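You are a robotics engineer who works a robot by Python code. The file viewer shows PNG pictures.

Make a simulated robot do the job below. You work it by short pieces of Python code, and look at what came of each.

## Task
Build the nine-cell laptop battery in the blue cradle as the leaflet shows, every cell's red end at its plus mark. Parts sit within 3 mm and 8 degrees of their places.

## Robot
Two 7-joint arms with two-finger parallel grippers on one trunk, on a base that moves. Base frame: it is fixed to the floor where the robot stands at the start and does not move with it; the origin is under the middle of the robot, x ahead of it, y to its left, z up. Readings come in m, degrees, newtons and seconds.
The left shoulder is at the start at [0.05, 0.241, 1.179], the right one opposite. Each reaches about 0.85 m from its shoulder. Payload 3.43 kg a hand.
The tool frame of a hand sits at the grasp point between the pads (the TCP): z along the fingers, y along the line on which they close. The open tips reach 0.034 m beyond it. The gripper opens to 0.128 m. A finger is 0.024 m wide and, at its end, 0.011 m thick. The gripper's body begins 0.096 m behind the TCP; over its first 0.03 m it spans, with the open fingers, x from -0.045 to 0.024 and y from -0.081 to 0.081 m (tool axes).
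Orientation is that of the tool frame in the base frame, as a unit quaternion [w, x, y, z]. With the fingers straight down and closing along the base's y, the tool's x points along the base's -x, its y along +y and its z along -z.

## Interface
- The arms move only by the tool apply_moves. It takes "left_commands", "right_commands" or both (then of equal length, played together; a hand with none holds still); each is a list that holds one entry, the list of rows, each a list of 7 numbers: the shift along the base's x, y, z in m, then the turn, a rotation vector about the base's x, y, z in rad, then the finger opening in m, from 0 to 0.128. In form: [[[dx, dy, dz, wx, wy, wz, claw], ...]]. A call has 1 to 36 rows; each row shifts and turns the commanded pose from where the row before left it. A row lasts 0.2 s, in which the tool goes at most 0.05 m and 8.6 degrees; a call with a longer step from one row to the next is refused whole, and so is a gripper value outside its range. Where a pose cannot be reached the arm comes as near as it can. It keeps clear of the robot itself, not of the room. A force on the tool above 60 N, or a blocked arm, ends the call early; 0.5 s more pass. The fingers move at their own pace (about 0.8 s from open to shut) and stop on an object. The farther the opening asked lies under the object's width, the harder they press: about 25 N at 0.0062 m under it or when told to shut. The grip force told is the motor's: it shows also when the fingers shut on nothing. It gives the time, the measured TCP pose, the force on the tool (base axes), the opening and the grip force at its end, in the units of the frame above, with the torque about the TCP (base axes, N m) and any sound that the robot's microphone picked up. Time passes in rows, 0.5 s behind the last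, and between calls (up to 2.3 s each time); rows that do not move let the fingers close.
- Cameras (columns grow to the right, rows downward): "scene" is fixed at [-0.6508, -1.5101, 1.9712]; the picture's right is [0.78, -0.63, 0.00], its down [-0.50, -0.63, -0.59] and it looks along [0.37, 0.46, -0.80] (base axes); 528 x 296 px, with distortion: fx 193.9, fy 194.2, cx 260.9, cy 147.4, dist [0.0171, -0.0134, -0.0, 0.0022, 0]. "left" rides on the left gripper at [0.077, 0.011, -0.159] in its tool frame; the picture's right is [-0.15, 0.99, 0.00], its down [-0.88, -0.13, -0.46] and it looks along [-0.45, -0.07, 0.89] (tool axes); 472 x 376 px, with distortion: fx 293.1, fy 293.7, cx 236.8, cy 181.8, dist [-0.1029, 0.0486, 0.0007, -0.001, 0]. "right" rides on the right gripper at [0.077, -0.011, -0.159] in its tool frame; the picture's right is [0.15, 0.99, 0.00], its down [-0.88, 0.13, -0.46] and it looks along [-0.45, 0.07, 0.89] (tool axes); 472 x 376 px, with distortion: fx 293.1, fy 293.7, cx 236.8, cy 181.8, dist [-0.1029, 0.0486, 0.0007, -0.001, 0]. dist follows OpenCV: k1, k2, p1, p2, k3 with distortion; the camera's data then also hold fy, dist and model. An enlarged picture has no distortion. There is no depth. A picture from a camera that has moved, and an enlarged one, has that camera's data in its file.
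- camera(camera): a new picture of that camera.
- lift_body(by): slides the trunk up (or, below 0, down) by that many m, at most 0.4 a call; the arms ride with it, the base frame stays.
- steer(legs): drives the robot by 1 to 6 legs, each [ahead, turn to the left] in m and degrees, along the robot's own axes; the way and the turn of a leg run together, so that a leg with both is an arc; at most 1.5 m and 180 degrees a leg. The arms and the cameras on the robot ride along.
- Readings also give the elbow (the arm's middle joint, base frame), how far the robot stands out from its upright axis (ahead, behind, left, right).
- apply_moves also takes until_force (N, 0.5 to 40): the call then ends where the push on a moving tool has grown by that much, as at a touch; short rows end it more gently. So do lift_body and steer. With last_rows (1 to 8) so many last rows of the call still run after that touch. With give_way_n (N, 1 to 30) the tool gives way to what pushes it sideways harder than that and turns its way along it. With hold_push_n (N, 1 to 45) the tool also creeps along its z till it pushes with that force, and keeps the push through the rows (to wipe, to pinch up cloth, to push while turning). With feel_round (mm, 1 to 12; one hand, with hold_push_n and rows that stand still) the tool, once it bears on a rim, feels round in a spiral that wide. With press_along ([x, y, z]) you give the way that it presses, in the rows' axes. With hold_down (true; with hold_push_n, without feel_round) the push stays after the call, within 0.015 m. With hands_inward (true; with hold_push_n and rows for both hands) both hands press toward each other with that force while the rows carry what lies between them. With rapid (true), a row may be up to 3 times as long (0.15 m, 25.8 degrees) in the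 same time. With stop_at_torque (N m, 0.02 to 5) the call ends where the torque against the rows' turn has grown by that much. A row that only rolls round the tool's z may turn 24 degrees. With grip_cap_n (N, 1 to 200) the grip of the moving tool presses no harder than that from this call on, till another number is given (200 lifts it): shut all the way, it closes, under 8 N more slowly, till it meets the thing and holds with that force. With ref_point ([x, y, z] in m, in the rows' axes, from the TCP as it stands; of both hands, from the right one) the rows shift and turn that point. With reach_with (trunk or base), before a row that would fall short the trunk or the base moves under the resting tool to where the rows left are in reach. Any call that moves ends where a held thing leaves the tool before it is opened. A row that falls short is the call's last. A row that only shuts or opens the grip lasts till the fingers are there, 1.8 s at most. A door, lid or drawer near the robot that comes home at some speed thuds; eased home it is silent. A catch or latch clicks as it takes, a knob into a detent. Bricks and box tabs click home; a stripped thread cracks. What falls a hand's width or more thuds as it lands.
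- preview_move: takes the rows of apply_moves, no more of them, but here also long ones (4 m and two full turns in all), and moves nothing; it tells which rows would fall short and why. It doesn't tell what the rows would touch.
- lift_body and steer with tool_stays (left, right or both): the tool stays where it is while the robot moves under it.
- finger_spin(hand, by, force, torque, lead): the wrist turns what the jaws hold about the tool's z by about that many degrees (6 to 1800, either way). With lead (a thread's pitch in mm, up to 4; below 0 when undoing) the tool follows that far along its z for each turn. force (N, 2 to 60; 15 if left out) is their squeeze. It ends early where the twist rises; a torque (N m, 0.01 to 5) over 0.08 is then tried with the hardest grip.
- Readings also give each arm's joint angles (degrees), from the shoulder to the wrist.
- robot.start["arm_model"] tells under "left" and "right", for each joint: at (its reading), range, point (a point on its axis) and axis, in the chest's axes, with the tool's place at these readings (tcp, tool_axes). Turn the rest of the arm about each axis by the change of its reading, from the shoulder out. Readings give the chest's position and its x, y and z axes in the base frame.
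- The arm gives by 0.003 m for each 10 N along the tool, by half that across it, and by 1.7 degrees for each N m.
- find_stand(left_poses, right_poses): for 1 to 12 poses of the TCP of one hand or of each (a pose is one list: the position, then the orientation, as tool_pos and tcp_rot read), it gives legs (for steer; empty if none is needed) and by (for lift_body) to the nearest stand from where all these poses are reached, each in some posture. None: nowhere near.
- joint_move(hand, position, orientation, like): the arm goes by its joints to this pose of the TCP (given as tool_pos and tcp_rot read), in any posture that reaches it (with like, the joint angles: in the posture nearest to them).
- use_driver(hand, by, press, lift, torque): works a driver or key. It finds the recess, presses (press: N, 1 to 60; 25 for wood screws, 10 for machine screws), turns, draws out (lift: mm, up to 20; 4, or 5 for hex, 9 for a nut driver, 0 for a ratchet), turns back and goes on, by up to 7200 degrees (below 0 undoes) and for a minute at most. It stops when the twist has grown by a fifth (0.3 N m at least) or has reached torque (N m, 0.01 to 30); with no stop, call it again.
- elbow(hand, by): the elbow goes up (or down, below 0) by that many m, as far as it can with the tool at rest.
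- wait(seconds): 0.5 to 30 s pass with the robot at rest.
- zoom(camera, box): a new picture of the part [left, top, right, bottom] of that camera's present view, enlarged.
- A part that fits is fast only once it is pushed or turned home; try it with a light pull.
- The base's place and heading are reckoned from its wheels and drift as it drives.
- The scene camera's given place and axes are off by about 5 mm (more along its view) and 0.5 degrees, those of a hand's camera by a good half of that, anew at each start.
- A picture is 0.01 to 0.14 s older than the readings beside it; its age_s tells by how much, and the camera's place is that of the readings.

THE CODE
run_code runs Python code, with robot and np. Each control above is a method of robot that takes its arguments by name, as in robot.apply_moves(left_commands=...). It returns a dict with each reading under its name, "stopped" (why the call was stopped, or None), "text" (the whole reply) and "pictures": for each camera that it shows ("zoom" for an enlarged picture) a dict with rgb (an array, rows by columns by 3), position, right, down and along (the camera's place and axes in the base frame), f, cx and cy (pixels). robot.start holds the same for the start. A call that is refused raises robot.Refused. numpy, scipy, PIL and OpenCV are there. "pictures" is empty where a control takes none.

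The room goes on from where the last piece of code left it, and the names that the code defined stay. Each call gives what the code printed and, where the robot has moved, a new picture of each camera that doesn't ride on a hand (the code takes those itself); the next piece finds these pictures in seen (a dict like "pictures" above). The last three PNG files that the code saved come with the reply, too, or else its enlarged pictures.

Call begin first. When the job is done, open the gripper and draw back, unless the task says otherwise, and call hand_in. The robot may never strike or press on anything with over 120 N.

Request:
begin()

```text
The code runs in /workdir/runs/start0.
time: 0.0
left_tool_pos: [0.4528, 0.1898, 1.0533]
left_tcp_rot: [0.0, 0.0, 1.0, 0.0]
left_wrist_force: [0.4, 0.8, -0.5]
left_moment: [0.0, -0.02, 0.01]
left_gripper_width: 0.1279
left_finger_force: 0.1
left_joint angles: [90.3, 40.4, -69.8, 100.8, -85.8, 110.0, -118.8]
left_elbow: [0.2994, 0.4291, 1.1883]
right_tool_pos: [0.3298, -0.1744, 1.1096]
right_tcp_rot: [0.001, 0.0, 1.0, 0.0]
right_wrist_force: [0.0, -0.2, 0.1]
right_moment: [-0.01, 0.02, -0.02]
right_gripper_width: 0.1284
right_finger_force: 0.0
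right_joint angles: [95.5, 43.0, -60.8, 121.7, -67.6, 115.2, -95.2]
right_elbow: [0.2889, -0.438, 1.2142]
trunk travel left (down, up): [-0.35, 0.051]
robot x, y, heading: [0.0004, -0.0012, 0.0]
stands out: [0.498, 0.28, 0.497, 0.509]
chest position: [-0.0008, -0.0008, 1.1792]
chest axes: [[1.0, 0.0, 0.0], [0.0, 1.0, 0.0], [0.0, 0.0, 1.0]]
at 0 s; pictures: scene
```

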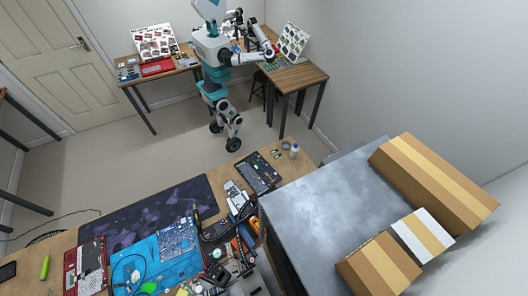

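```python
from PIL import Image
import cv2, json
def save(p,name,scale=1):
    im=Image.fromarray(np.asarray(p['rgb']).astype(np.uint8))
    if scale!=1: im=im.resize((int(im.width*scale),int(im.height*scale)),Image.LANCZOS)
    im.save(name)
print(robot.start.keys())
print(robot.start['arm_model'])
L=robot.camera(camera='left'); R=robot.camera(camera='right')
save(L['pictures']['left'],'l.png',2); save(R['pictures']['right'],'r.png',2)
Z=robot.zoom(camera='scene',box=[200,0,340,100])
save(Z['pictures']['zoom'],'z.png')
print({k:v for k,v in L['pictures']['left'].items() if k!='rgb'})
print({k:(v if k!='rgb' else v.shape) for k,v in Z['pictures']['zoom'].items()})
print(L['text'])
```

```text
dict_keys(['stopped', 'text', 'time', 'left_tool_pos', 'left_tcp_rot', 'left_wrist_force', 'left_moment', 'left_gripper_width', 'left_finger_force', 'left_joint angles', 'left_elbow', 'right_tool_pos', 'right_tcp_rot', 'right_wrist_force', 'right_moment', 'right_gripper_width', 'right_finger_force', 'right_joint angles', 'right_elbow', 'trunk travel left (down, up)', 'robot x, y, heading', 'stands out', 'chest position', 'chest axes', 'pictures', 'arm_model'])
{'left': {'at': [90.27, 40.37, -69.76, 100.78, -85.83, 109.97, -118.78], 'range': [[-66.0, 170.0], [-23.0, 147.0], [-147.0, 147.0], [2.0, 144.0], [-164.0, 164.0], [-115.0, 115.0], [-172.0, 172.0]], 'point': [[0.05, 0.1768, 0.0], [0.05, 0.2412, 0.0], [0.1209, 0.3014, 0.0003], [0.2983, 0.4276, 0.0081], [0.359, 0.3587, 0.0423], [0.4514, 0.1907, 0.1121], [0.4514, 0.1907, 0.0571]], 'axis': [[0.0, -1.0, 0.0], [-0.0048, 0.0, 1.0], [-0.7619, -0.6477, -0.0036], [0.2285, -0.2635, -0.9372], [-0.4528, 0.8234, -0.3419], [0.8761, 0.4821, 0.0006], [-0.0007, 0.0001, 1.0]], 'slides': [False, False, False, False, False, False, False], 'tcp': [0.4515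, 0.1907, -0.1239], 'tool_axes': [[-1.0, -0.0007, -0.0007], [-0.0007, 1.0, -0.0001], [0.0007, -0.0001, -1.0]]}, 'right': {'at': [95.47, 42.97, -60.79, 121.67, -67.64, 115.16, -95.2], 'range': [[-66.0, 170.0], [-23.0, 147.0], [-147.0, 147.0], [2.0, 144.0], [-164.0, 164.0], [-115.0, 115.0], [-172.0, 172.0]], 'point': [[0.05, -0.1767, 0.0], [0.05, -0.2411, 0.0], [0.1177, -0.3045, 0.0065], [0.2867, -0.4397, 0.0325], [0.3127, -0.3581, 0.0802], [0.3294, -0.1742, 0.1669], [0.3294, -0.1742, 0.1119]], 'axis': [[0.0, -1.0, 0.0], [0.0954, 0.0, -0.9954], [0.7283, -0.6817, 0.0698], [-0.4144, -0.3571, 0.8371], [0.0821, 0.9014, 0.4252], [-0.9959, 0.0907, 0.0], [0.0, 0.0, -1.0]], 'slides': [False, False, False, False, False, False, False], 'tcp': [0.3294, -0.1742, -0.0691], 'tool_axes': [[-1.0, 0.0001, 0.0], [0.0001, 1.0, 0.0], [0.0, 0.0, -1.0]]}}
{'position': array([0.3746, 0.202 , 1.2136]), 'right': array([ 0.1463,  0.9892, -0.002 ]), 'down': array([ 0.8807, -0.1294,  0.4556]), 'along': array([ 0.4505, -0.0685, -0.8902]), 'f': 293.1, 'cx': 236.8, 'cy': 181.8, 'fy': 293.7, 'dist': array([-0.1029,  0.0486,  0.0007, -0.001 ,  0.    ]), 'model': 'radial', 'age_s': 0.111}
{'position': array([-0.6508, -1.5101,  1.9712]), 'right': array([ 0.78  , -0.6258,  0.    ]), 'down': array([-0.5037, -0.6278, -0.5934]), 'along': array([ 0.3714,  0.4629, -0.8049]), 'f': 577.2, 'cx': 237.7, 'cy': 436.3, 'age_s': 0.108, 'rgb': (296, 528, 3)}
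taken
at 0 s; pictures: l.png, r.png, z.png
```

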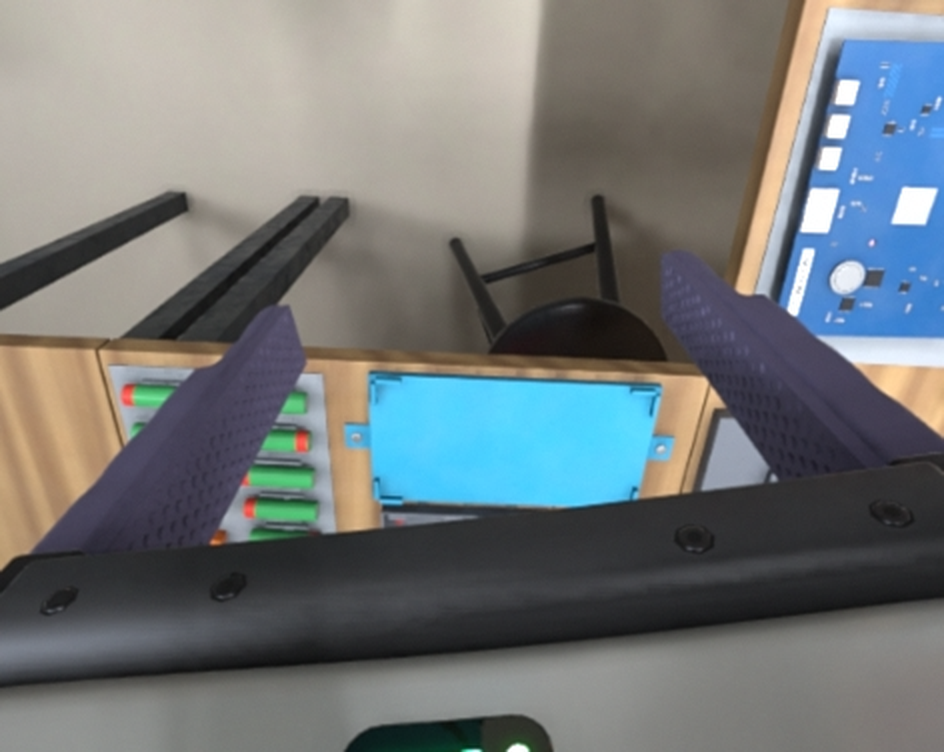

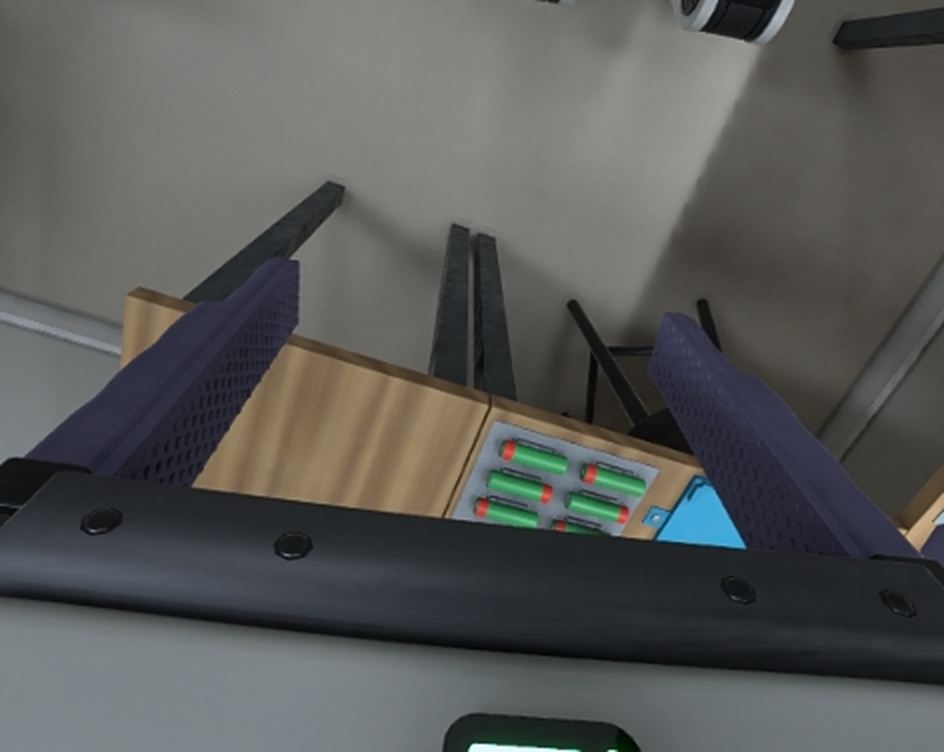

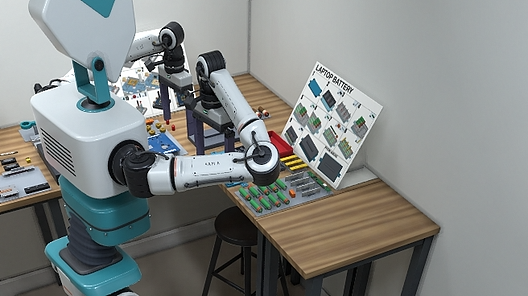

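```python
Z=robot.zoom(camera='scene',box=[270,15,320,70]); save(Z['pictures']['zoom'],'z1.png',2)
print(Z['pictures']['zoom']['rgb'].shape, Z['pictures']['zoom']['f'])
Z=robot.zoom(camera='scene',box=[245,40,305,80]); save(Z['pictures']['zoom'],'z2.png',2)
print(Z['pictures']['zoom']['f'])
```

```text
(296, 528, 3) 1052.9
1444.3
at 0 s; pictures: z1.png, z2.png
```

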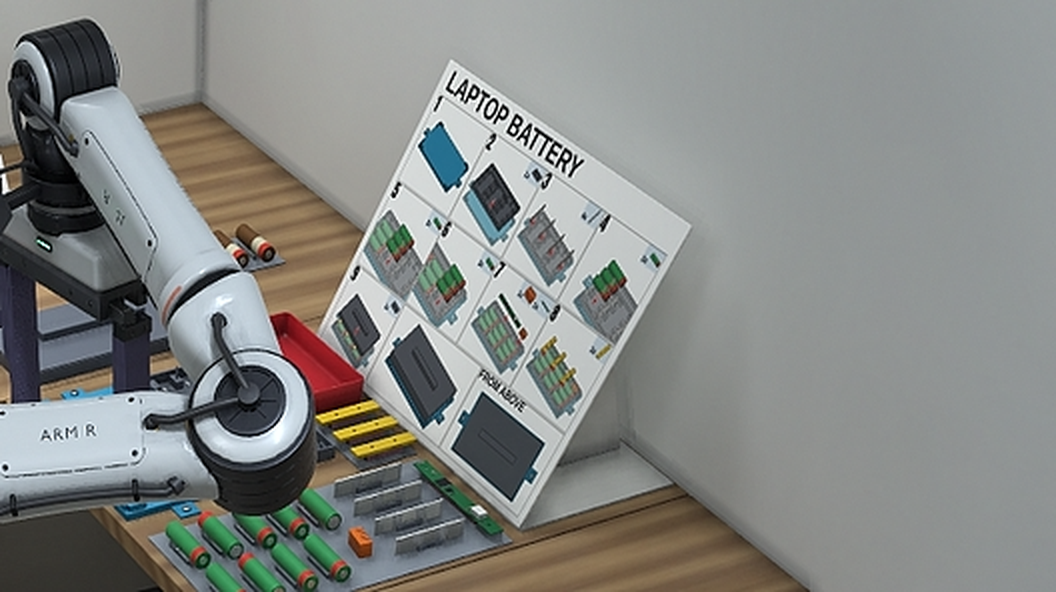

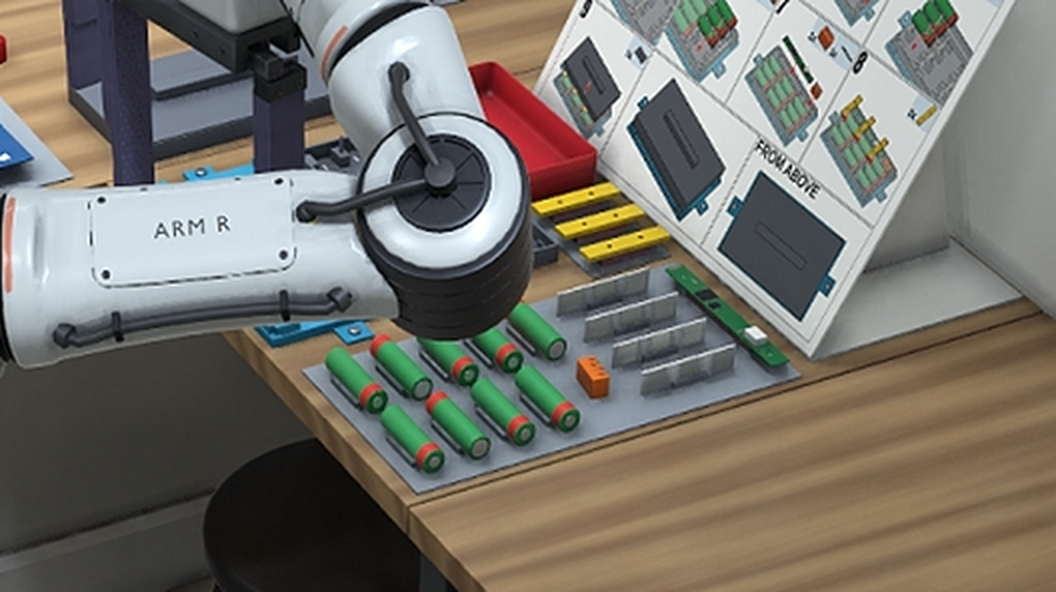

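```python
from scipy.spatial.transform import Rotation as Rot
def q2R(q): return Rot.from_quat([q[1],q[2],q[3],q[0]])
def R2q(r):
    q=r.as_quat(); return [q[3],q[0],q[1],q[2]]
def ray(p,u,v):
    fx=p['f']; fy=p.get('fy',fx)
    if 'dist' in p:
        K=np.array([[fx,0,p['cx']],[0,fy,p['cy']],[0,0,1]])
        xy=cv2.undistortPointsIter(np.array([[[u,v]]],float),K,np.array(p['dist'],float),None,None,(3,50,1e-9))[0,0]
    else: xy=[(u-p['cx'])/fx,(v-p['cy'])/fy]
    d=xy[0]*np.array(p['right'])+xy[1]*np.array(p['down'])+np.array(p['along'])
    return np.array(p['position']),d/np.linalg.norm(d)
def onz(p,u,v,z):
    o,d=ray(p,u,v); return o+d*(z-o[2])/d[2]
def proj(p,X):
    X=np.atleast_2d(np.array(X,float))-np.array(p['position'])
    c=np.stack([X@p['right'],X@p['down'],X@p['along']],1)
    fx=p['f']; fy=p.get('fy',fx)
    K=np.array([[fx,0,p['cx']],[0,fy,p['cy']],[0,0,1]])
    uv,_=cv2.projectPoints(c,np.zeros(3),np.zeros(3),K,np.array(p.get('dist',[0]*5),float))
    return uv[:,0]
def tri(obs):
    A=np.zeros((3,3));b=np.zeros(3);rs=[]
    for p,u,v in obs:
        o,d=ray(p,u,v);M=np.eye(3)-np.outer(d,d);A+=M;b+=M@o;rs.append((M,o))
    X=np.linalg.solve(A,b)
    return X,[round(float(np.linalg.norm(M@(X-o))),4) for M,o in rs]
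np.set_printoptions(precision=4,suppress=True,linewidth=150)
pl=L['pictures']['left'];pr=R['pictures']['right']
print(tri([(pl,356/2,436/2),(pr,656/2,517/2)]))
print(tri([(pl,109/2,366/2),(pr,496/2,421/2)]))
print(tri([(pl,323/2,374/2),(pr,660/2,467/2)]))
for uv in [(371,374),(660,384),(375,502),(637,502),(356,436),(660,448)]:
    print(onz(pl,uv[0]/2,uv[1]/2,0.76))
pz=Z['pictures']['zoom']
print(tri([(pz,415/2,492/2),(pr,496/2,421/2)]))
```

```text
(array([0.6354, 0.0626, 0.8055]), [0.0011, 0.0011])
(array([ 0.5413, -0.1225,  0.8062]), [0.0014, 0.0014])
(array([0.5754, 0.0492, 0.8017]), [0.0006, 0.0006])
[0.6012 0.0763 0.76  ]
[0.6486 0.3291 0.76  ]
[0.7429 0.0472 0.76  ]
[0.7818 0.3065 0.76  ]
[0.6631 0.0475 0.76  ]
[0.7188 0.3293 0.76  ]
(array([ 0.5518, -0.1202,  0.7901]), [0.0011, 0.0011])
at 0 s; pictures: none, as the robot has not moved
```

```python
Z1=robot.zoom(camera='scene',box=[270,15,320,70])['pictures']['zoom']
for uv in [(520,527),(320,335),(690,498),(622,438),(810,590),(205,105)]:
    print(uv,onz(Z1,uv[0]/2,uv[1]/2,0.795))
Z3=robot.zoom(camera='scene',box=[100,0,340,160])['pictures']['zoom']; save(Z3,'z3.png',2)
Z4=robot.zoom(camera='scene',box=[190,70,300,160])['pictures']['zoom']; save(Z4,'z4.png',2)
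```

```text
(520, 527) [ 0.8852 -0.1767  0.795 ]
(320, 335) [0.9858 0.2446 0.795 ]
(690, 498) [ 1.0598 -0.2474  0.795 ]
(622, 438) [ 1.0905 -0.1216  0.795 ]
(810, 590) [ 1.0282 -0.4354  0.795 ]
(205, 105) [1.265  0.7873 0.795 ]
at 0 s; pictures: z3.png, z4.png
```

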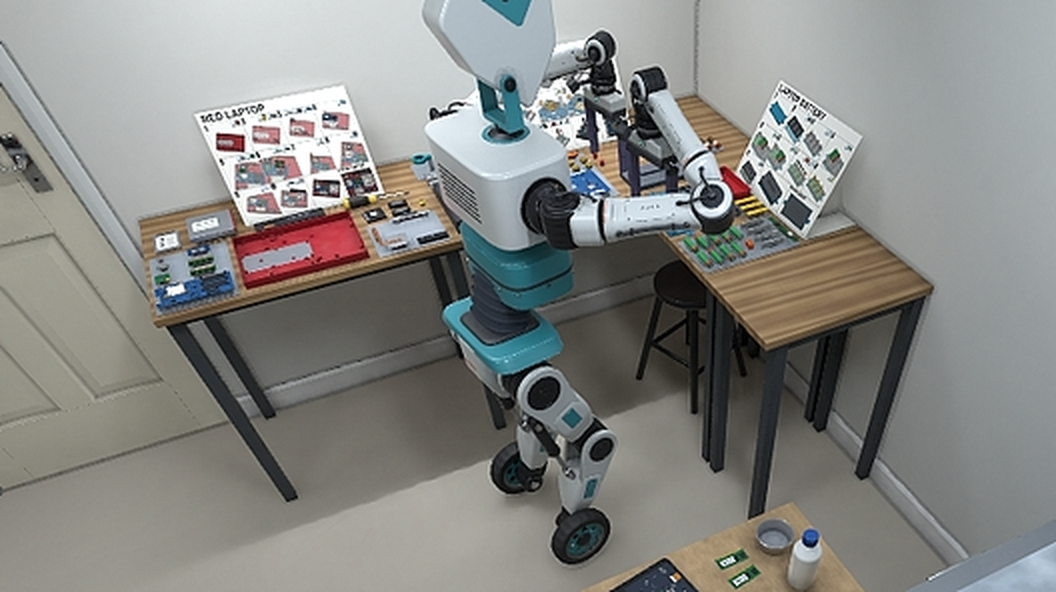

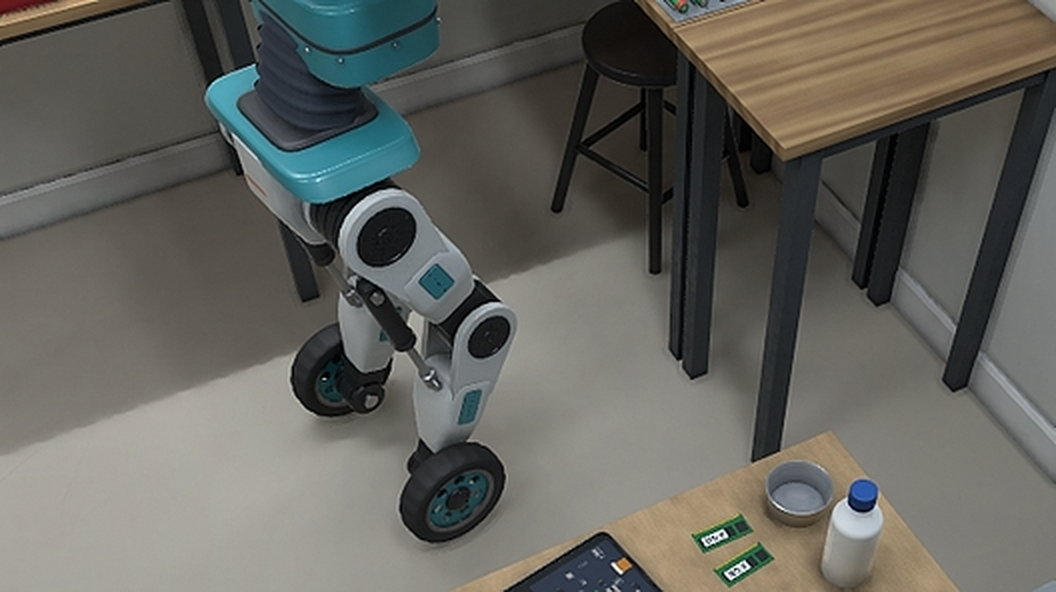

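```python
R0=q2R([0,0,1,0])
state={'last':robot.start}
def rd(r):
    state['last']=r; return r
def pose(h):
    r=state['last']; return np.array(r[h+'_tool_pos']),q2R(r[h+'_tcp_rot'])
claw={'left':0.128,'right':0.128}
def ori(yaw=0,tilt=0,roll=0):
    return Rot.from_euler('z',yaw,degrees=True)*Rot.from_euler('y',-tilt,degrees=True)*Rot.from_euler('x',roll,degrees=True)*R0
def mkrows(p0,r0,p1,r1,c,step=0.04,astep=7.5,nmin=1):
    dp=np.array(p1)-p0; w=(r1*r0.inv()).as_rotvec()
    n=max(nmin,int(np.ceil(np.linalg.norm(dp)/step)),int(np.ceil(np.degrees(np.linalg.norm(w))/astep)))
    return [list(dp/n)+list(w/n)+[c] for _ in range(n)]
def rep(r,h):
    p,R_=np.array(r[h+'_tool_pos']),q2R(r[h+'_tcp_rot'])
    print(h,'t',r['time'],'pos',p,'rel',(R_*R0.inv()).as_euler('ZYX',degrees=True).round(1),'F',r[h+'_wrist_force'],'M',r[h+'_moment'],'w',r[h+'_gripper_width'],'g',r[h+'_finger_force'],'stop',r['stopped'])
def mv(h,rows,verbose=True,**kw):
    rows=[[float(x) for x in row] for row in rows]
    r=rd(robot.apply_moves(**{h+'_commands':[rows]},**kw))
    claw[h]=rows[-1][6]
    if verbose: rep(r,h)
    extra=[l for l in r['text'].split('\n') if not any(l.startswith(k) for k in ['time','left_','right_','trunk travel','robot x','stands out','chest'])]
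    if extra and verbose: print('   ',extra)
    return r
def goto(h,p1=None,r1=None,c=None,step=0.04,astep=7.5,verbose=True,**kw):
    p0,r0=pose(h)
    if p1 is None:p1=p0
    if r1 is None:r1=r0
    if c is None:c=claw[h]
    rows=mkrows(p0,r0,p1,r1,c,step,astep)
    while rows:
        r=mv(h,rows[:36],verbose,**kw); rows=rows[36:]
        if r['stopped']: break
    return r
def prev(h,p1,r1):
    p0,r0=pose(h)
    rows=mkrows(p0,r0,p1,r1,claw[h],0.08,15)
    print(robot.preview_move(**{h+'_commands':[[[float(x) for x in row] for row in rows]]})['text'])
def cam(h): return robot.camera(camera=h)['pictures'][h]
def zoom(h,box): return robot.zoom(camera=h,box=[int(b) for b in box])['pictures']['zoom']
def saveup(p,name,scale=2):
    im=Image.fromarray(np.asarray(p['rgb']).astype(np.uint8)).rotate(180)
    im.resize((int(im.width*scale),int(im.height*scale)),Image.LANCZOS).save(name)
prev('right',[0.64,-0.05,1.14],ori(-5,48))
r=goto('right',[0.64,-0.05,1.14],ori(-5,48))
print(r['text'])
P=cam('right'); saveup(P,'a.png')
```

```text
every row is in reach
right t 2.3 pos [ 0.6403 -0.0484  1.1411] rel [ -5.  -48.1  -0. ] F [0.8, -0.8, -0.2] M [0.03, 0.04, 0.02] w 0.1284 g 0.0 stop None
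    ["right joints allow a turn about the tool's z of: [300.0, -70.0]"]
time: 2.3
left_tool_pos: [0.4528, 0.1897, 1.0534]
left_tcp_rot: [0.001, 0.0, 1.0, 0.0]
left_wrist_force: [0.1, -0.3, 0.2]
left_moment: [0.0, 0.0, 0.0]
left_gripper_width: 0.1279
left_finger_force: 0.0
left_joint angles: [90.3, 40.4, -69.8, 100.8, -85.9, 110.0, -118.8]
left_elbow: [0.2994, 0.4291, 1.1883]
right_tool_pos: [0.6403, -0.0484, 1.1411]
right_tcp_rot: [0.407, 0.04, 0.912, -0.018]
right_wrist_force: [0.8, -0.8, -0.2]
right_moment: [0.03, 0.04, 0.02]
right_gripper_width: 0.1284
right_finger_force: 0.0
right_joint angles: [106.2, 15.7, -90.2, 84.2, -121.0, 82.3, -104.9]
right_elbow: [0.3431, -0.3071, 1.2641]
right joints allow a turn about the tool's z of: [300.0, -70.0]
trunk travel left (down, up): [-0.35, 0.051]
robot x, y, heading: [0.0004, -0.0012, 0.0]
stands out: [0.679, 0.28, 0.497, 0.363]
chest position: [-0.0009, -0.0008, 1.1794]
chest axes: [[1.0, 0.0, 0.0001], [0.0, 1.0, 0.0], [-0.0001, 0.0, 1.0]]
at 2 s; pictures: scene, a.png
```

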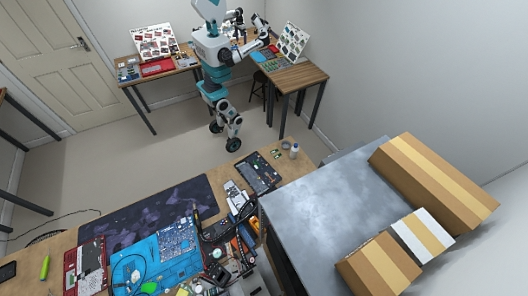

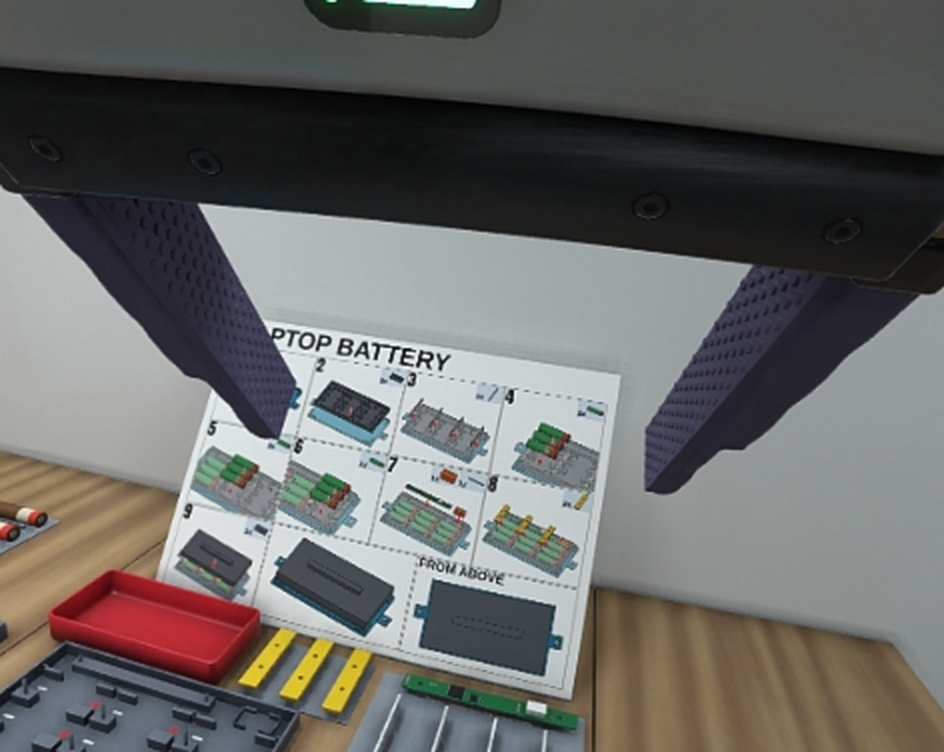

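```python
prev('right',[0.73,0.03,1.10],ori(-8,44))
r=goto('right',[0.72,0.0,1.10],ori(-8,44))
P=cam('right'); saveup(P,'a.png')
def zup(h,box,name,scale=2):
    # box in the coordinates of the 2x upright picture
    l,t,r_,b=box
    bb=[472-r_/2,376-b/2,472-l/2,376-t/2]
    z=zoom(h,bb); saveup(z,name,scale); return z
```

```text
every row is in reach
right t 3.4 pos [0.7213 0.0002 1.0982] rel [ -8.1 -43.6  -0.1] F [0.8, 0.4, -0.4] M [0.04, 0.01, 0.0] w 0.1284 g 0.1 stop None
    ["right joints allow a turn about the tool's z of: [300.0, -50.0]"]
at 3 s; pictures: scene, a.png
```

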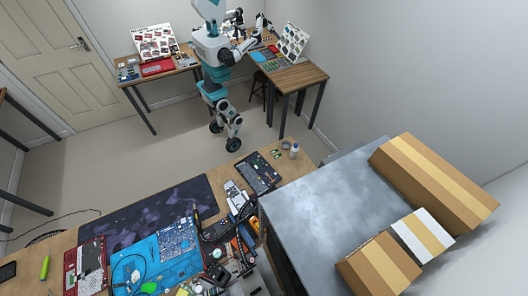

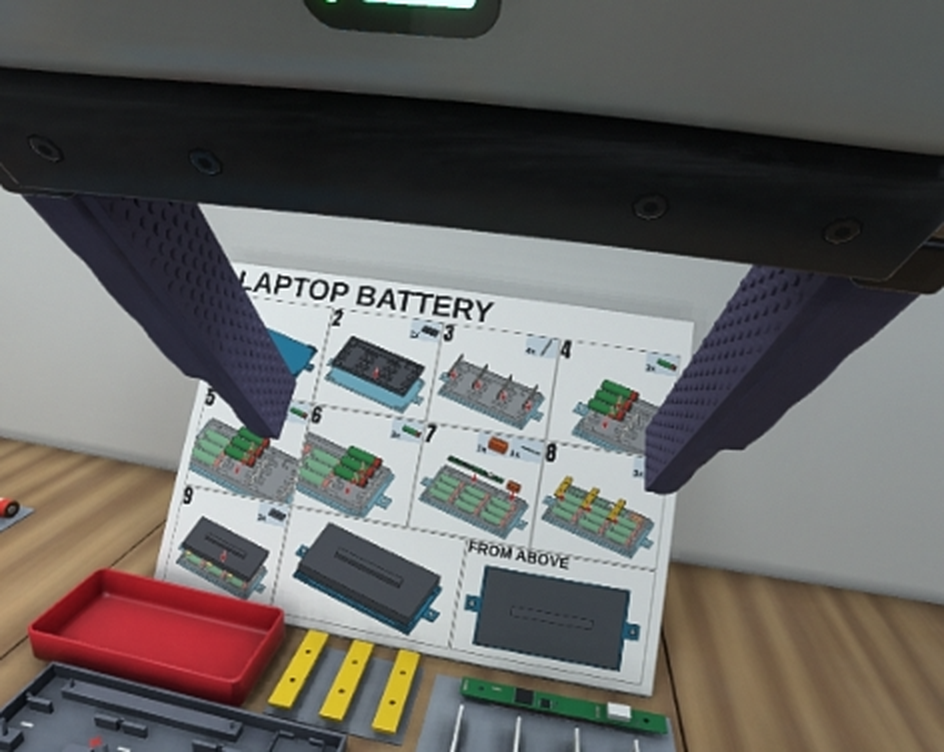

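```python
z=zup('right',[305,305,455,425],'p2.png')
z=zup('right',[420,320,570,440],'p3.png')
z=zup('right',[400,420,560,550],'p7.png')
```

```text
at 3 s; pictures: p2.png, p3.png, p7.png
```

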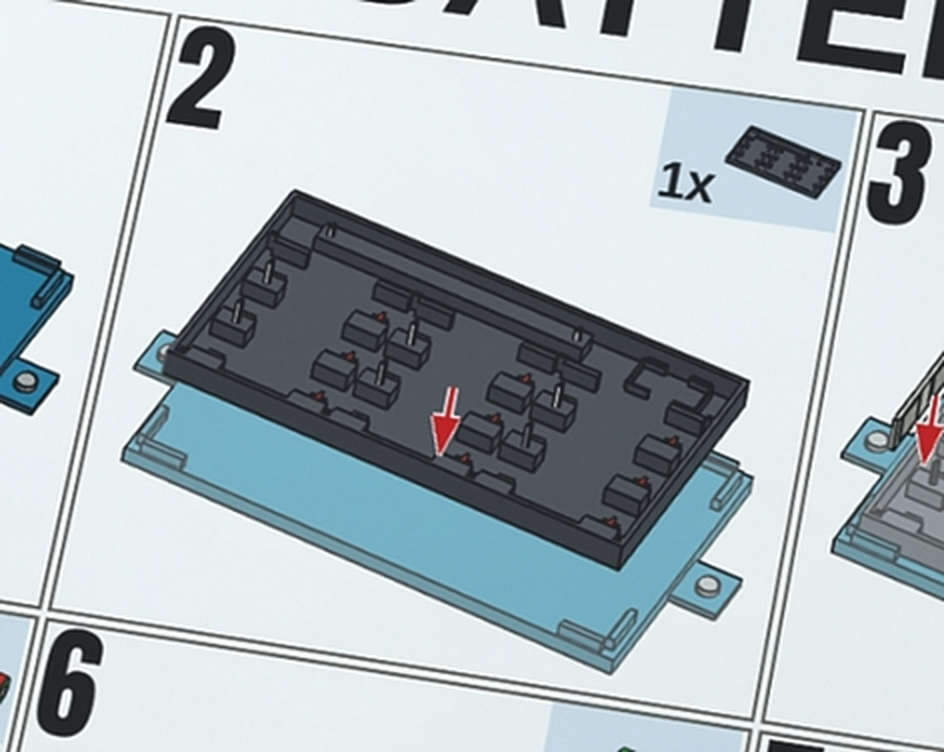

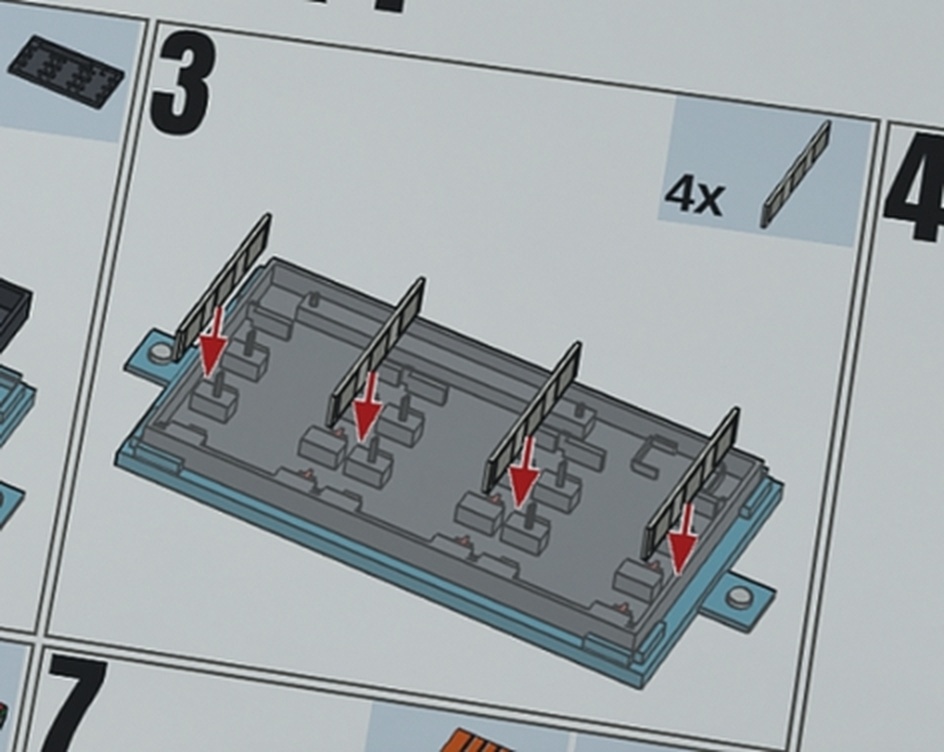

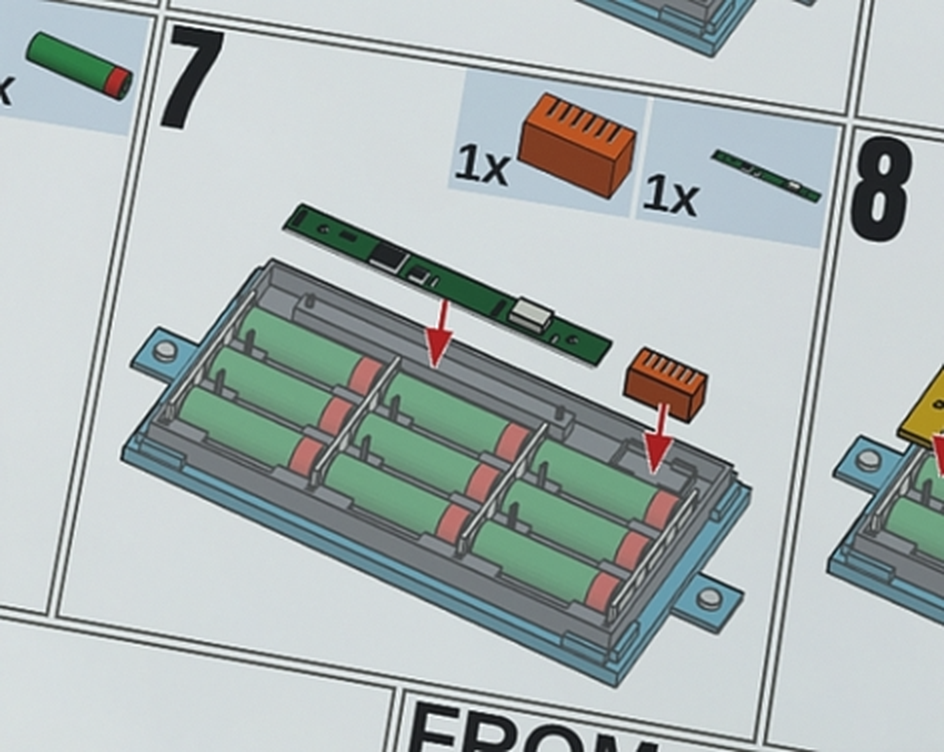

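```python
z=zup('right',[175,385,325,505],'p5.png')
z=zup('right',[280,400,430,530],'p6.png')
z=zup('right',[155,485,305,610],'p9.png')
```

```text
at 3 s; pictures: p5.png, p6.png, p9.png
```

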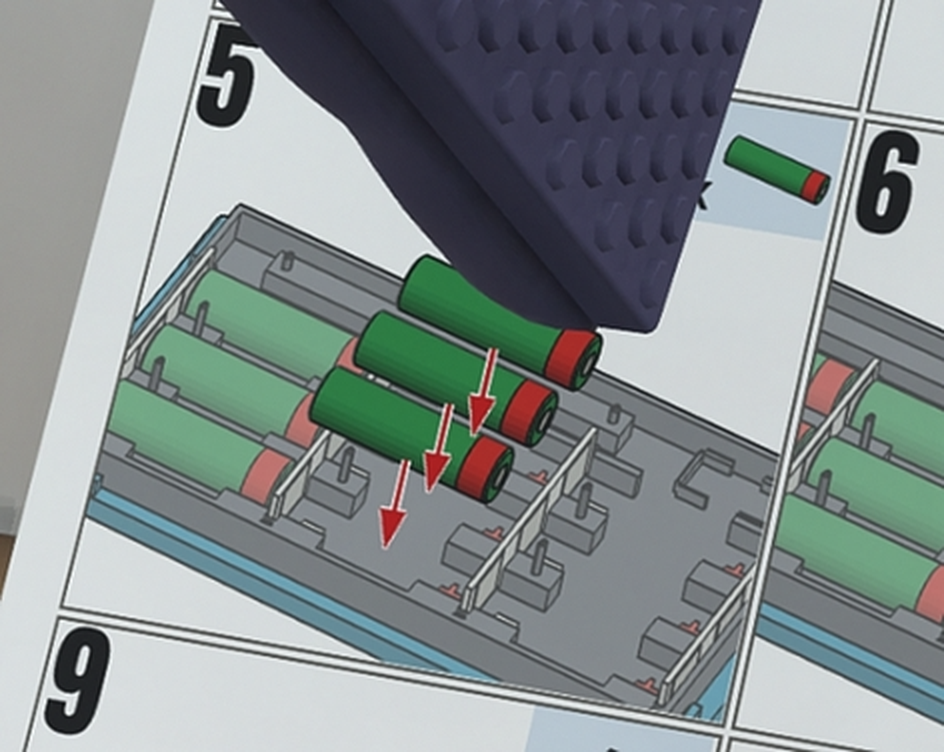

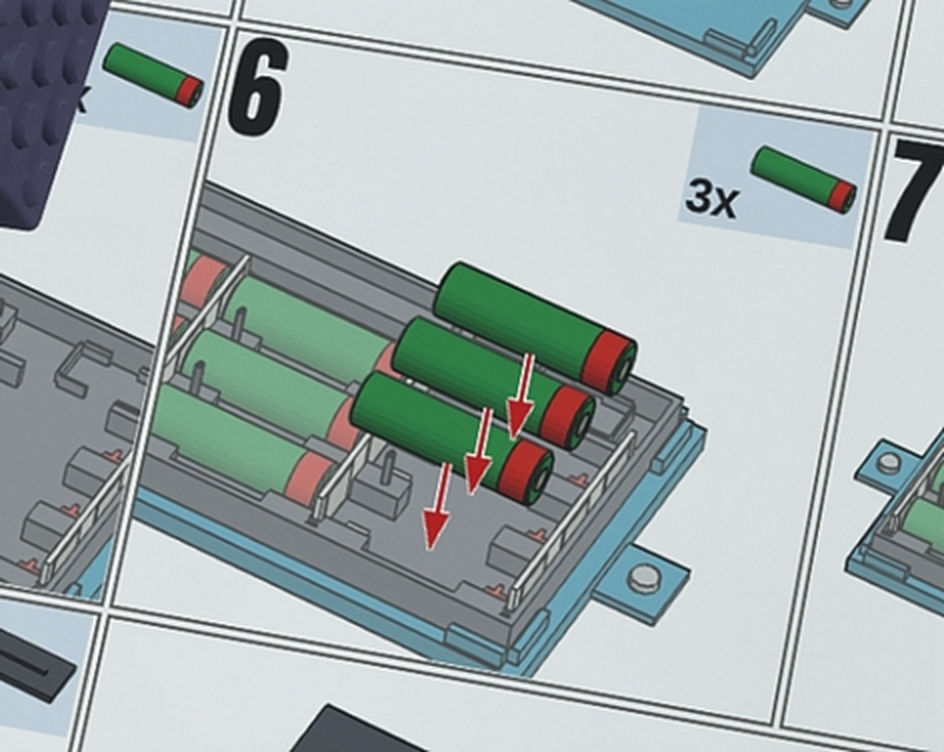

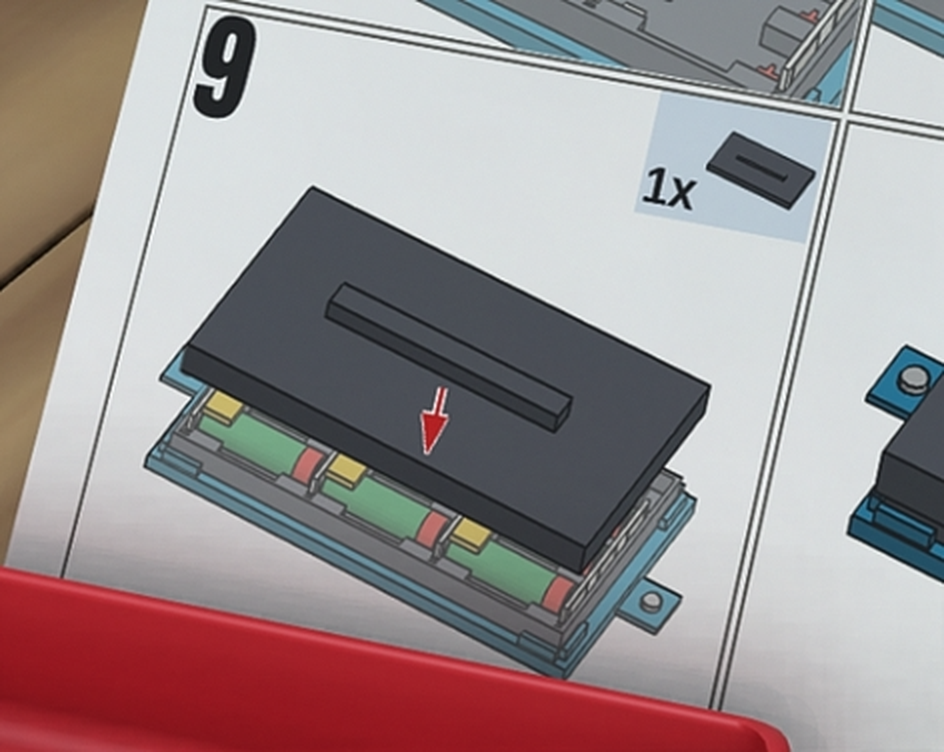

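```python
z=zup('right',[270,500,680,700],'p10.png')
r=goto('right',[0.72,-0.03,1.10],ori(-14,44))
P=cam('right'); saveup(P,'a.png')
```

```text
right t 4.0 pos [ 0.7189 -0.0306  1.0991] rel [-13.8 -44.1   0.1] F [0.0, 0.8, 0.3] M [-0.02, -0.01, 0.0] w 0.1284 g 0.1 stop None
    ["right joints allow a turn about the tool's z of: [300.0, -60.0]"]
at 4 s; pictures: scene, p10.png, a.png
```

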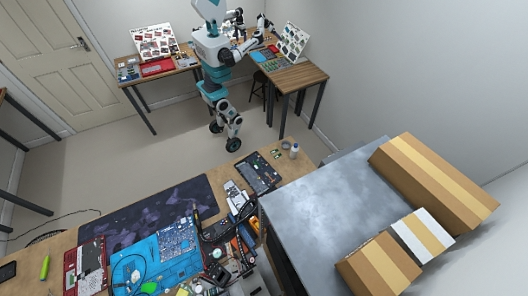

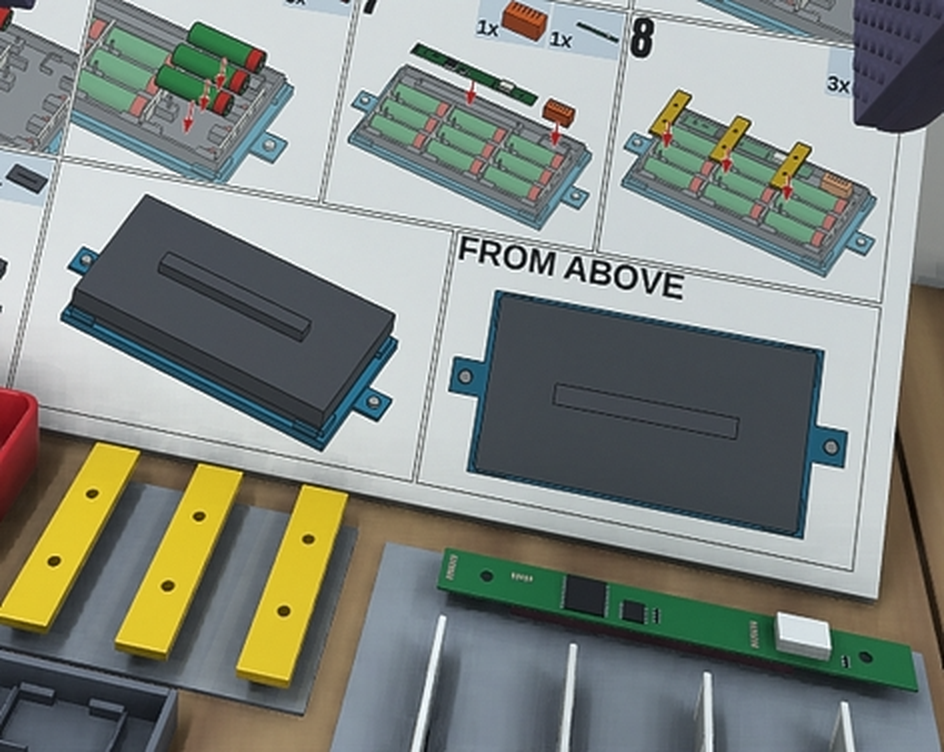

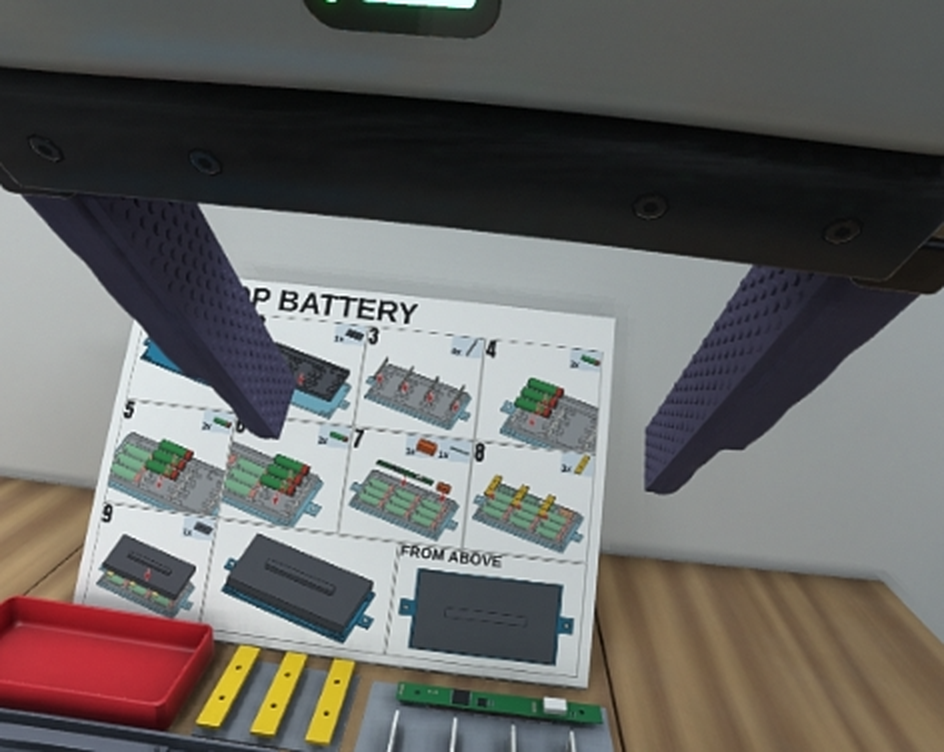

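```python
z=zup('right',[465,330,620,455],'p4.png')
z=zup('right',[455,440,610,565],'p8.png')
z=zup('right',[185,625,370,752],'pb.png')
```

```text
at 4 s; pictures: p4.png, p8.png, pb.png
```

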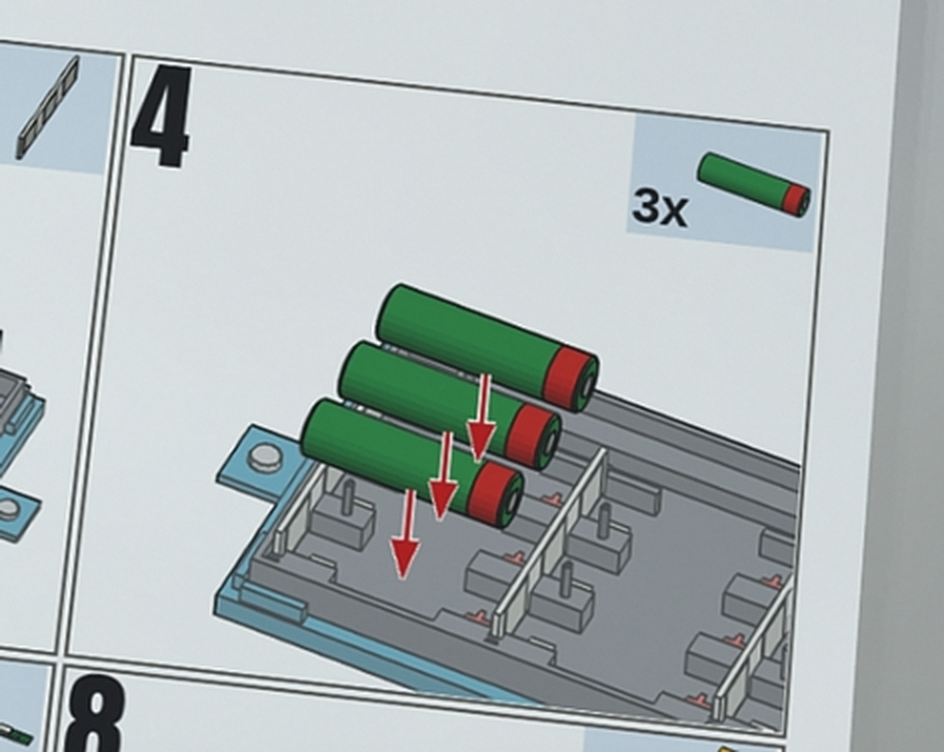

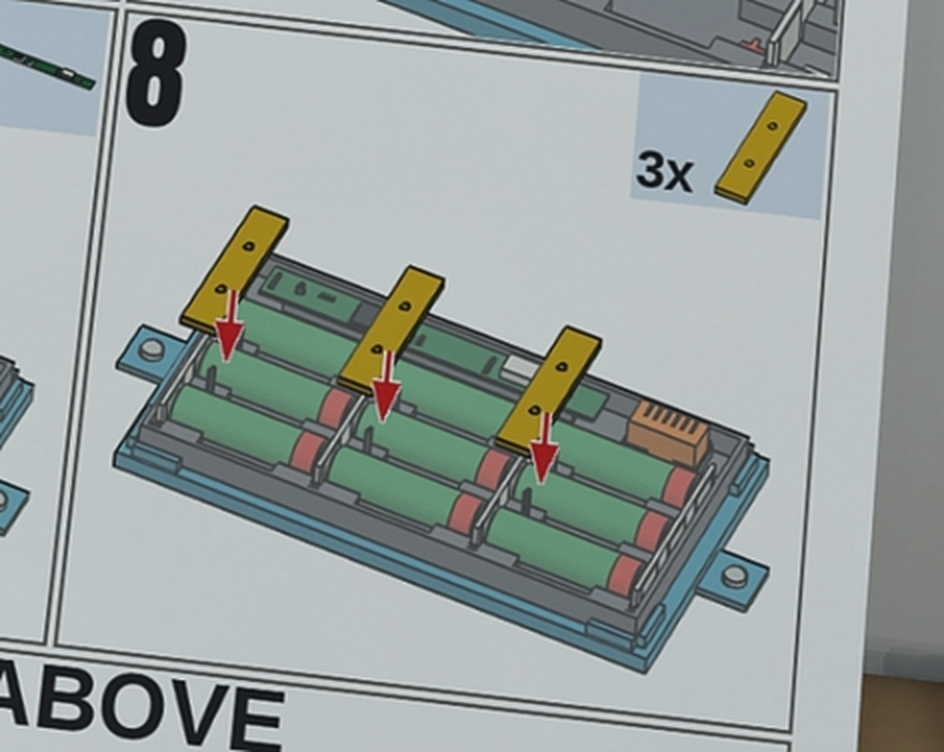

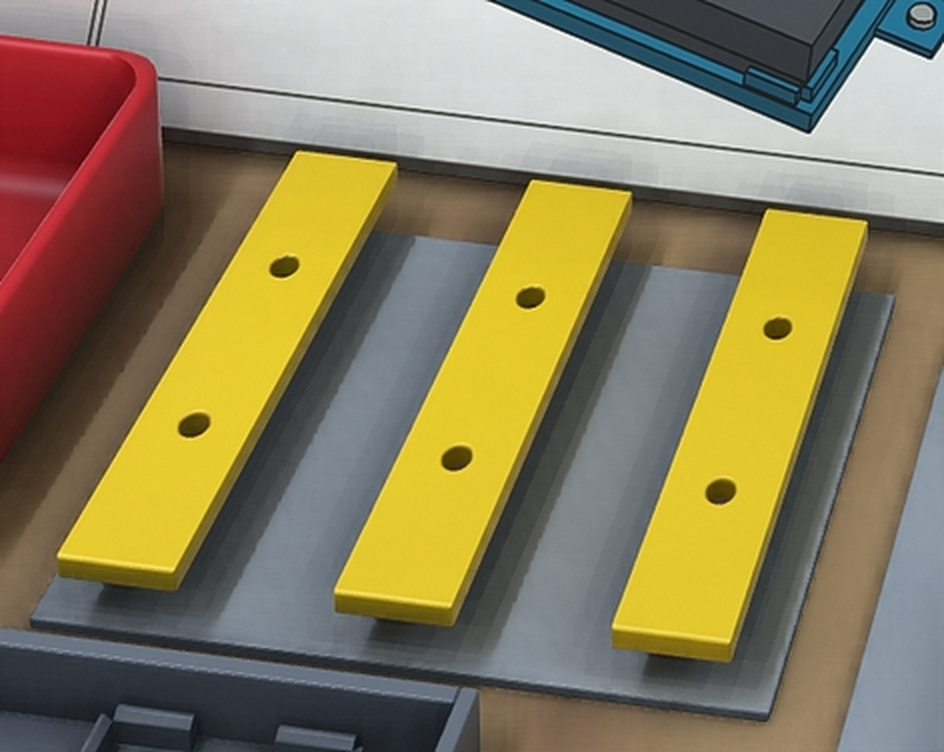

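```python
prev('right',[0.60,-0.06,1.03],ori(-12,10))
r=goto('right',[0.60,-0.06,1.03],ori(-12,10))
PA=cam('right'); saveup(PA,'a.png')
prev('left',[0.64,0.33,1.06],ori(-12,15))
r=goto('left',[0.64,0.33,1.06],ori(-12,15))
PB=cam('left'); saveup(PB,'b.png')
```

```text
every row is in reach
right t 5.4 pos [ 0.5971 -0.0616  1.0319] rel [-11.8 -10.1   0. ] F [0.6, 0.0, -0.1] M [-0.02, 0.05, 0.02] w 0.1284 g 0.1 stop None
    ["right joints allow a turn about the tool's z of: [290.0, -50.0]"]
every row is in reach
left t 7.1 pos [0.6391 0.329  1.0639] rel [-12.3 -14.9  -0.1] F [0.1, -0.6, 0.2] M [0.02, -0.01, 0.02] w 0.1279 g 0.0 stop None
    ["left joints allow a turn about the tool's z of: [0.0, -340.0]"]
at 7 s; pictures: scene, a.png, b.png
```

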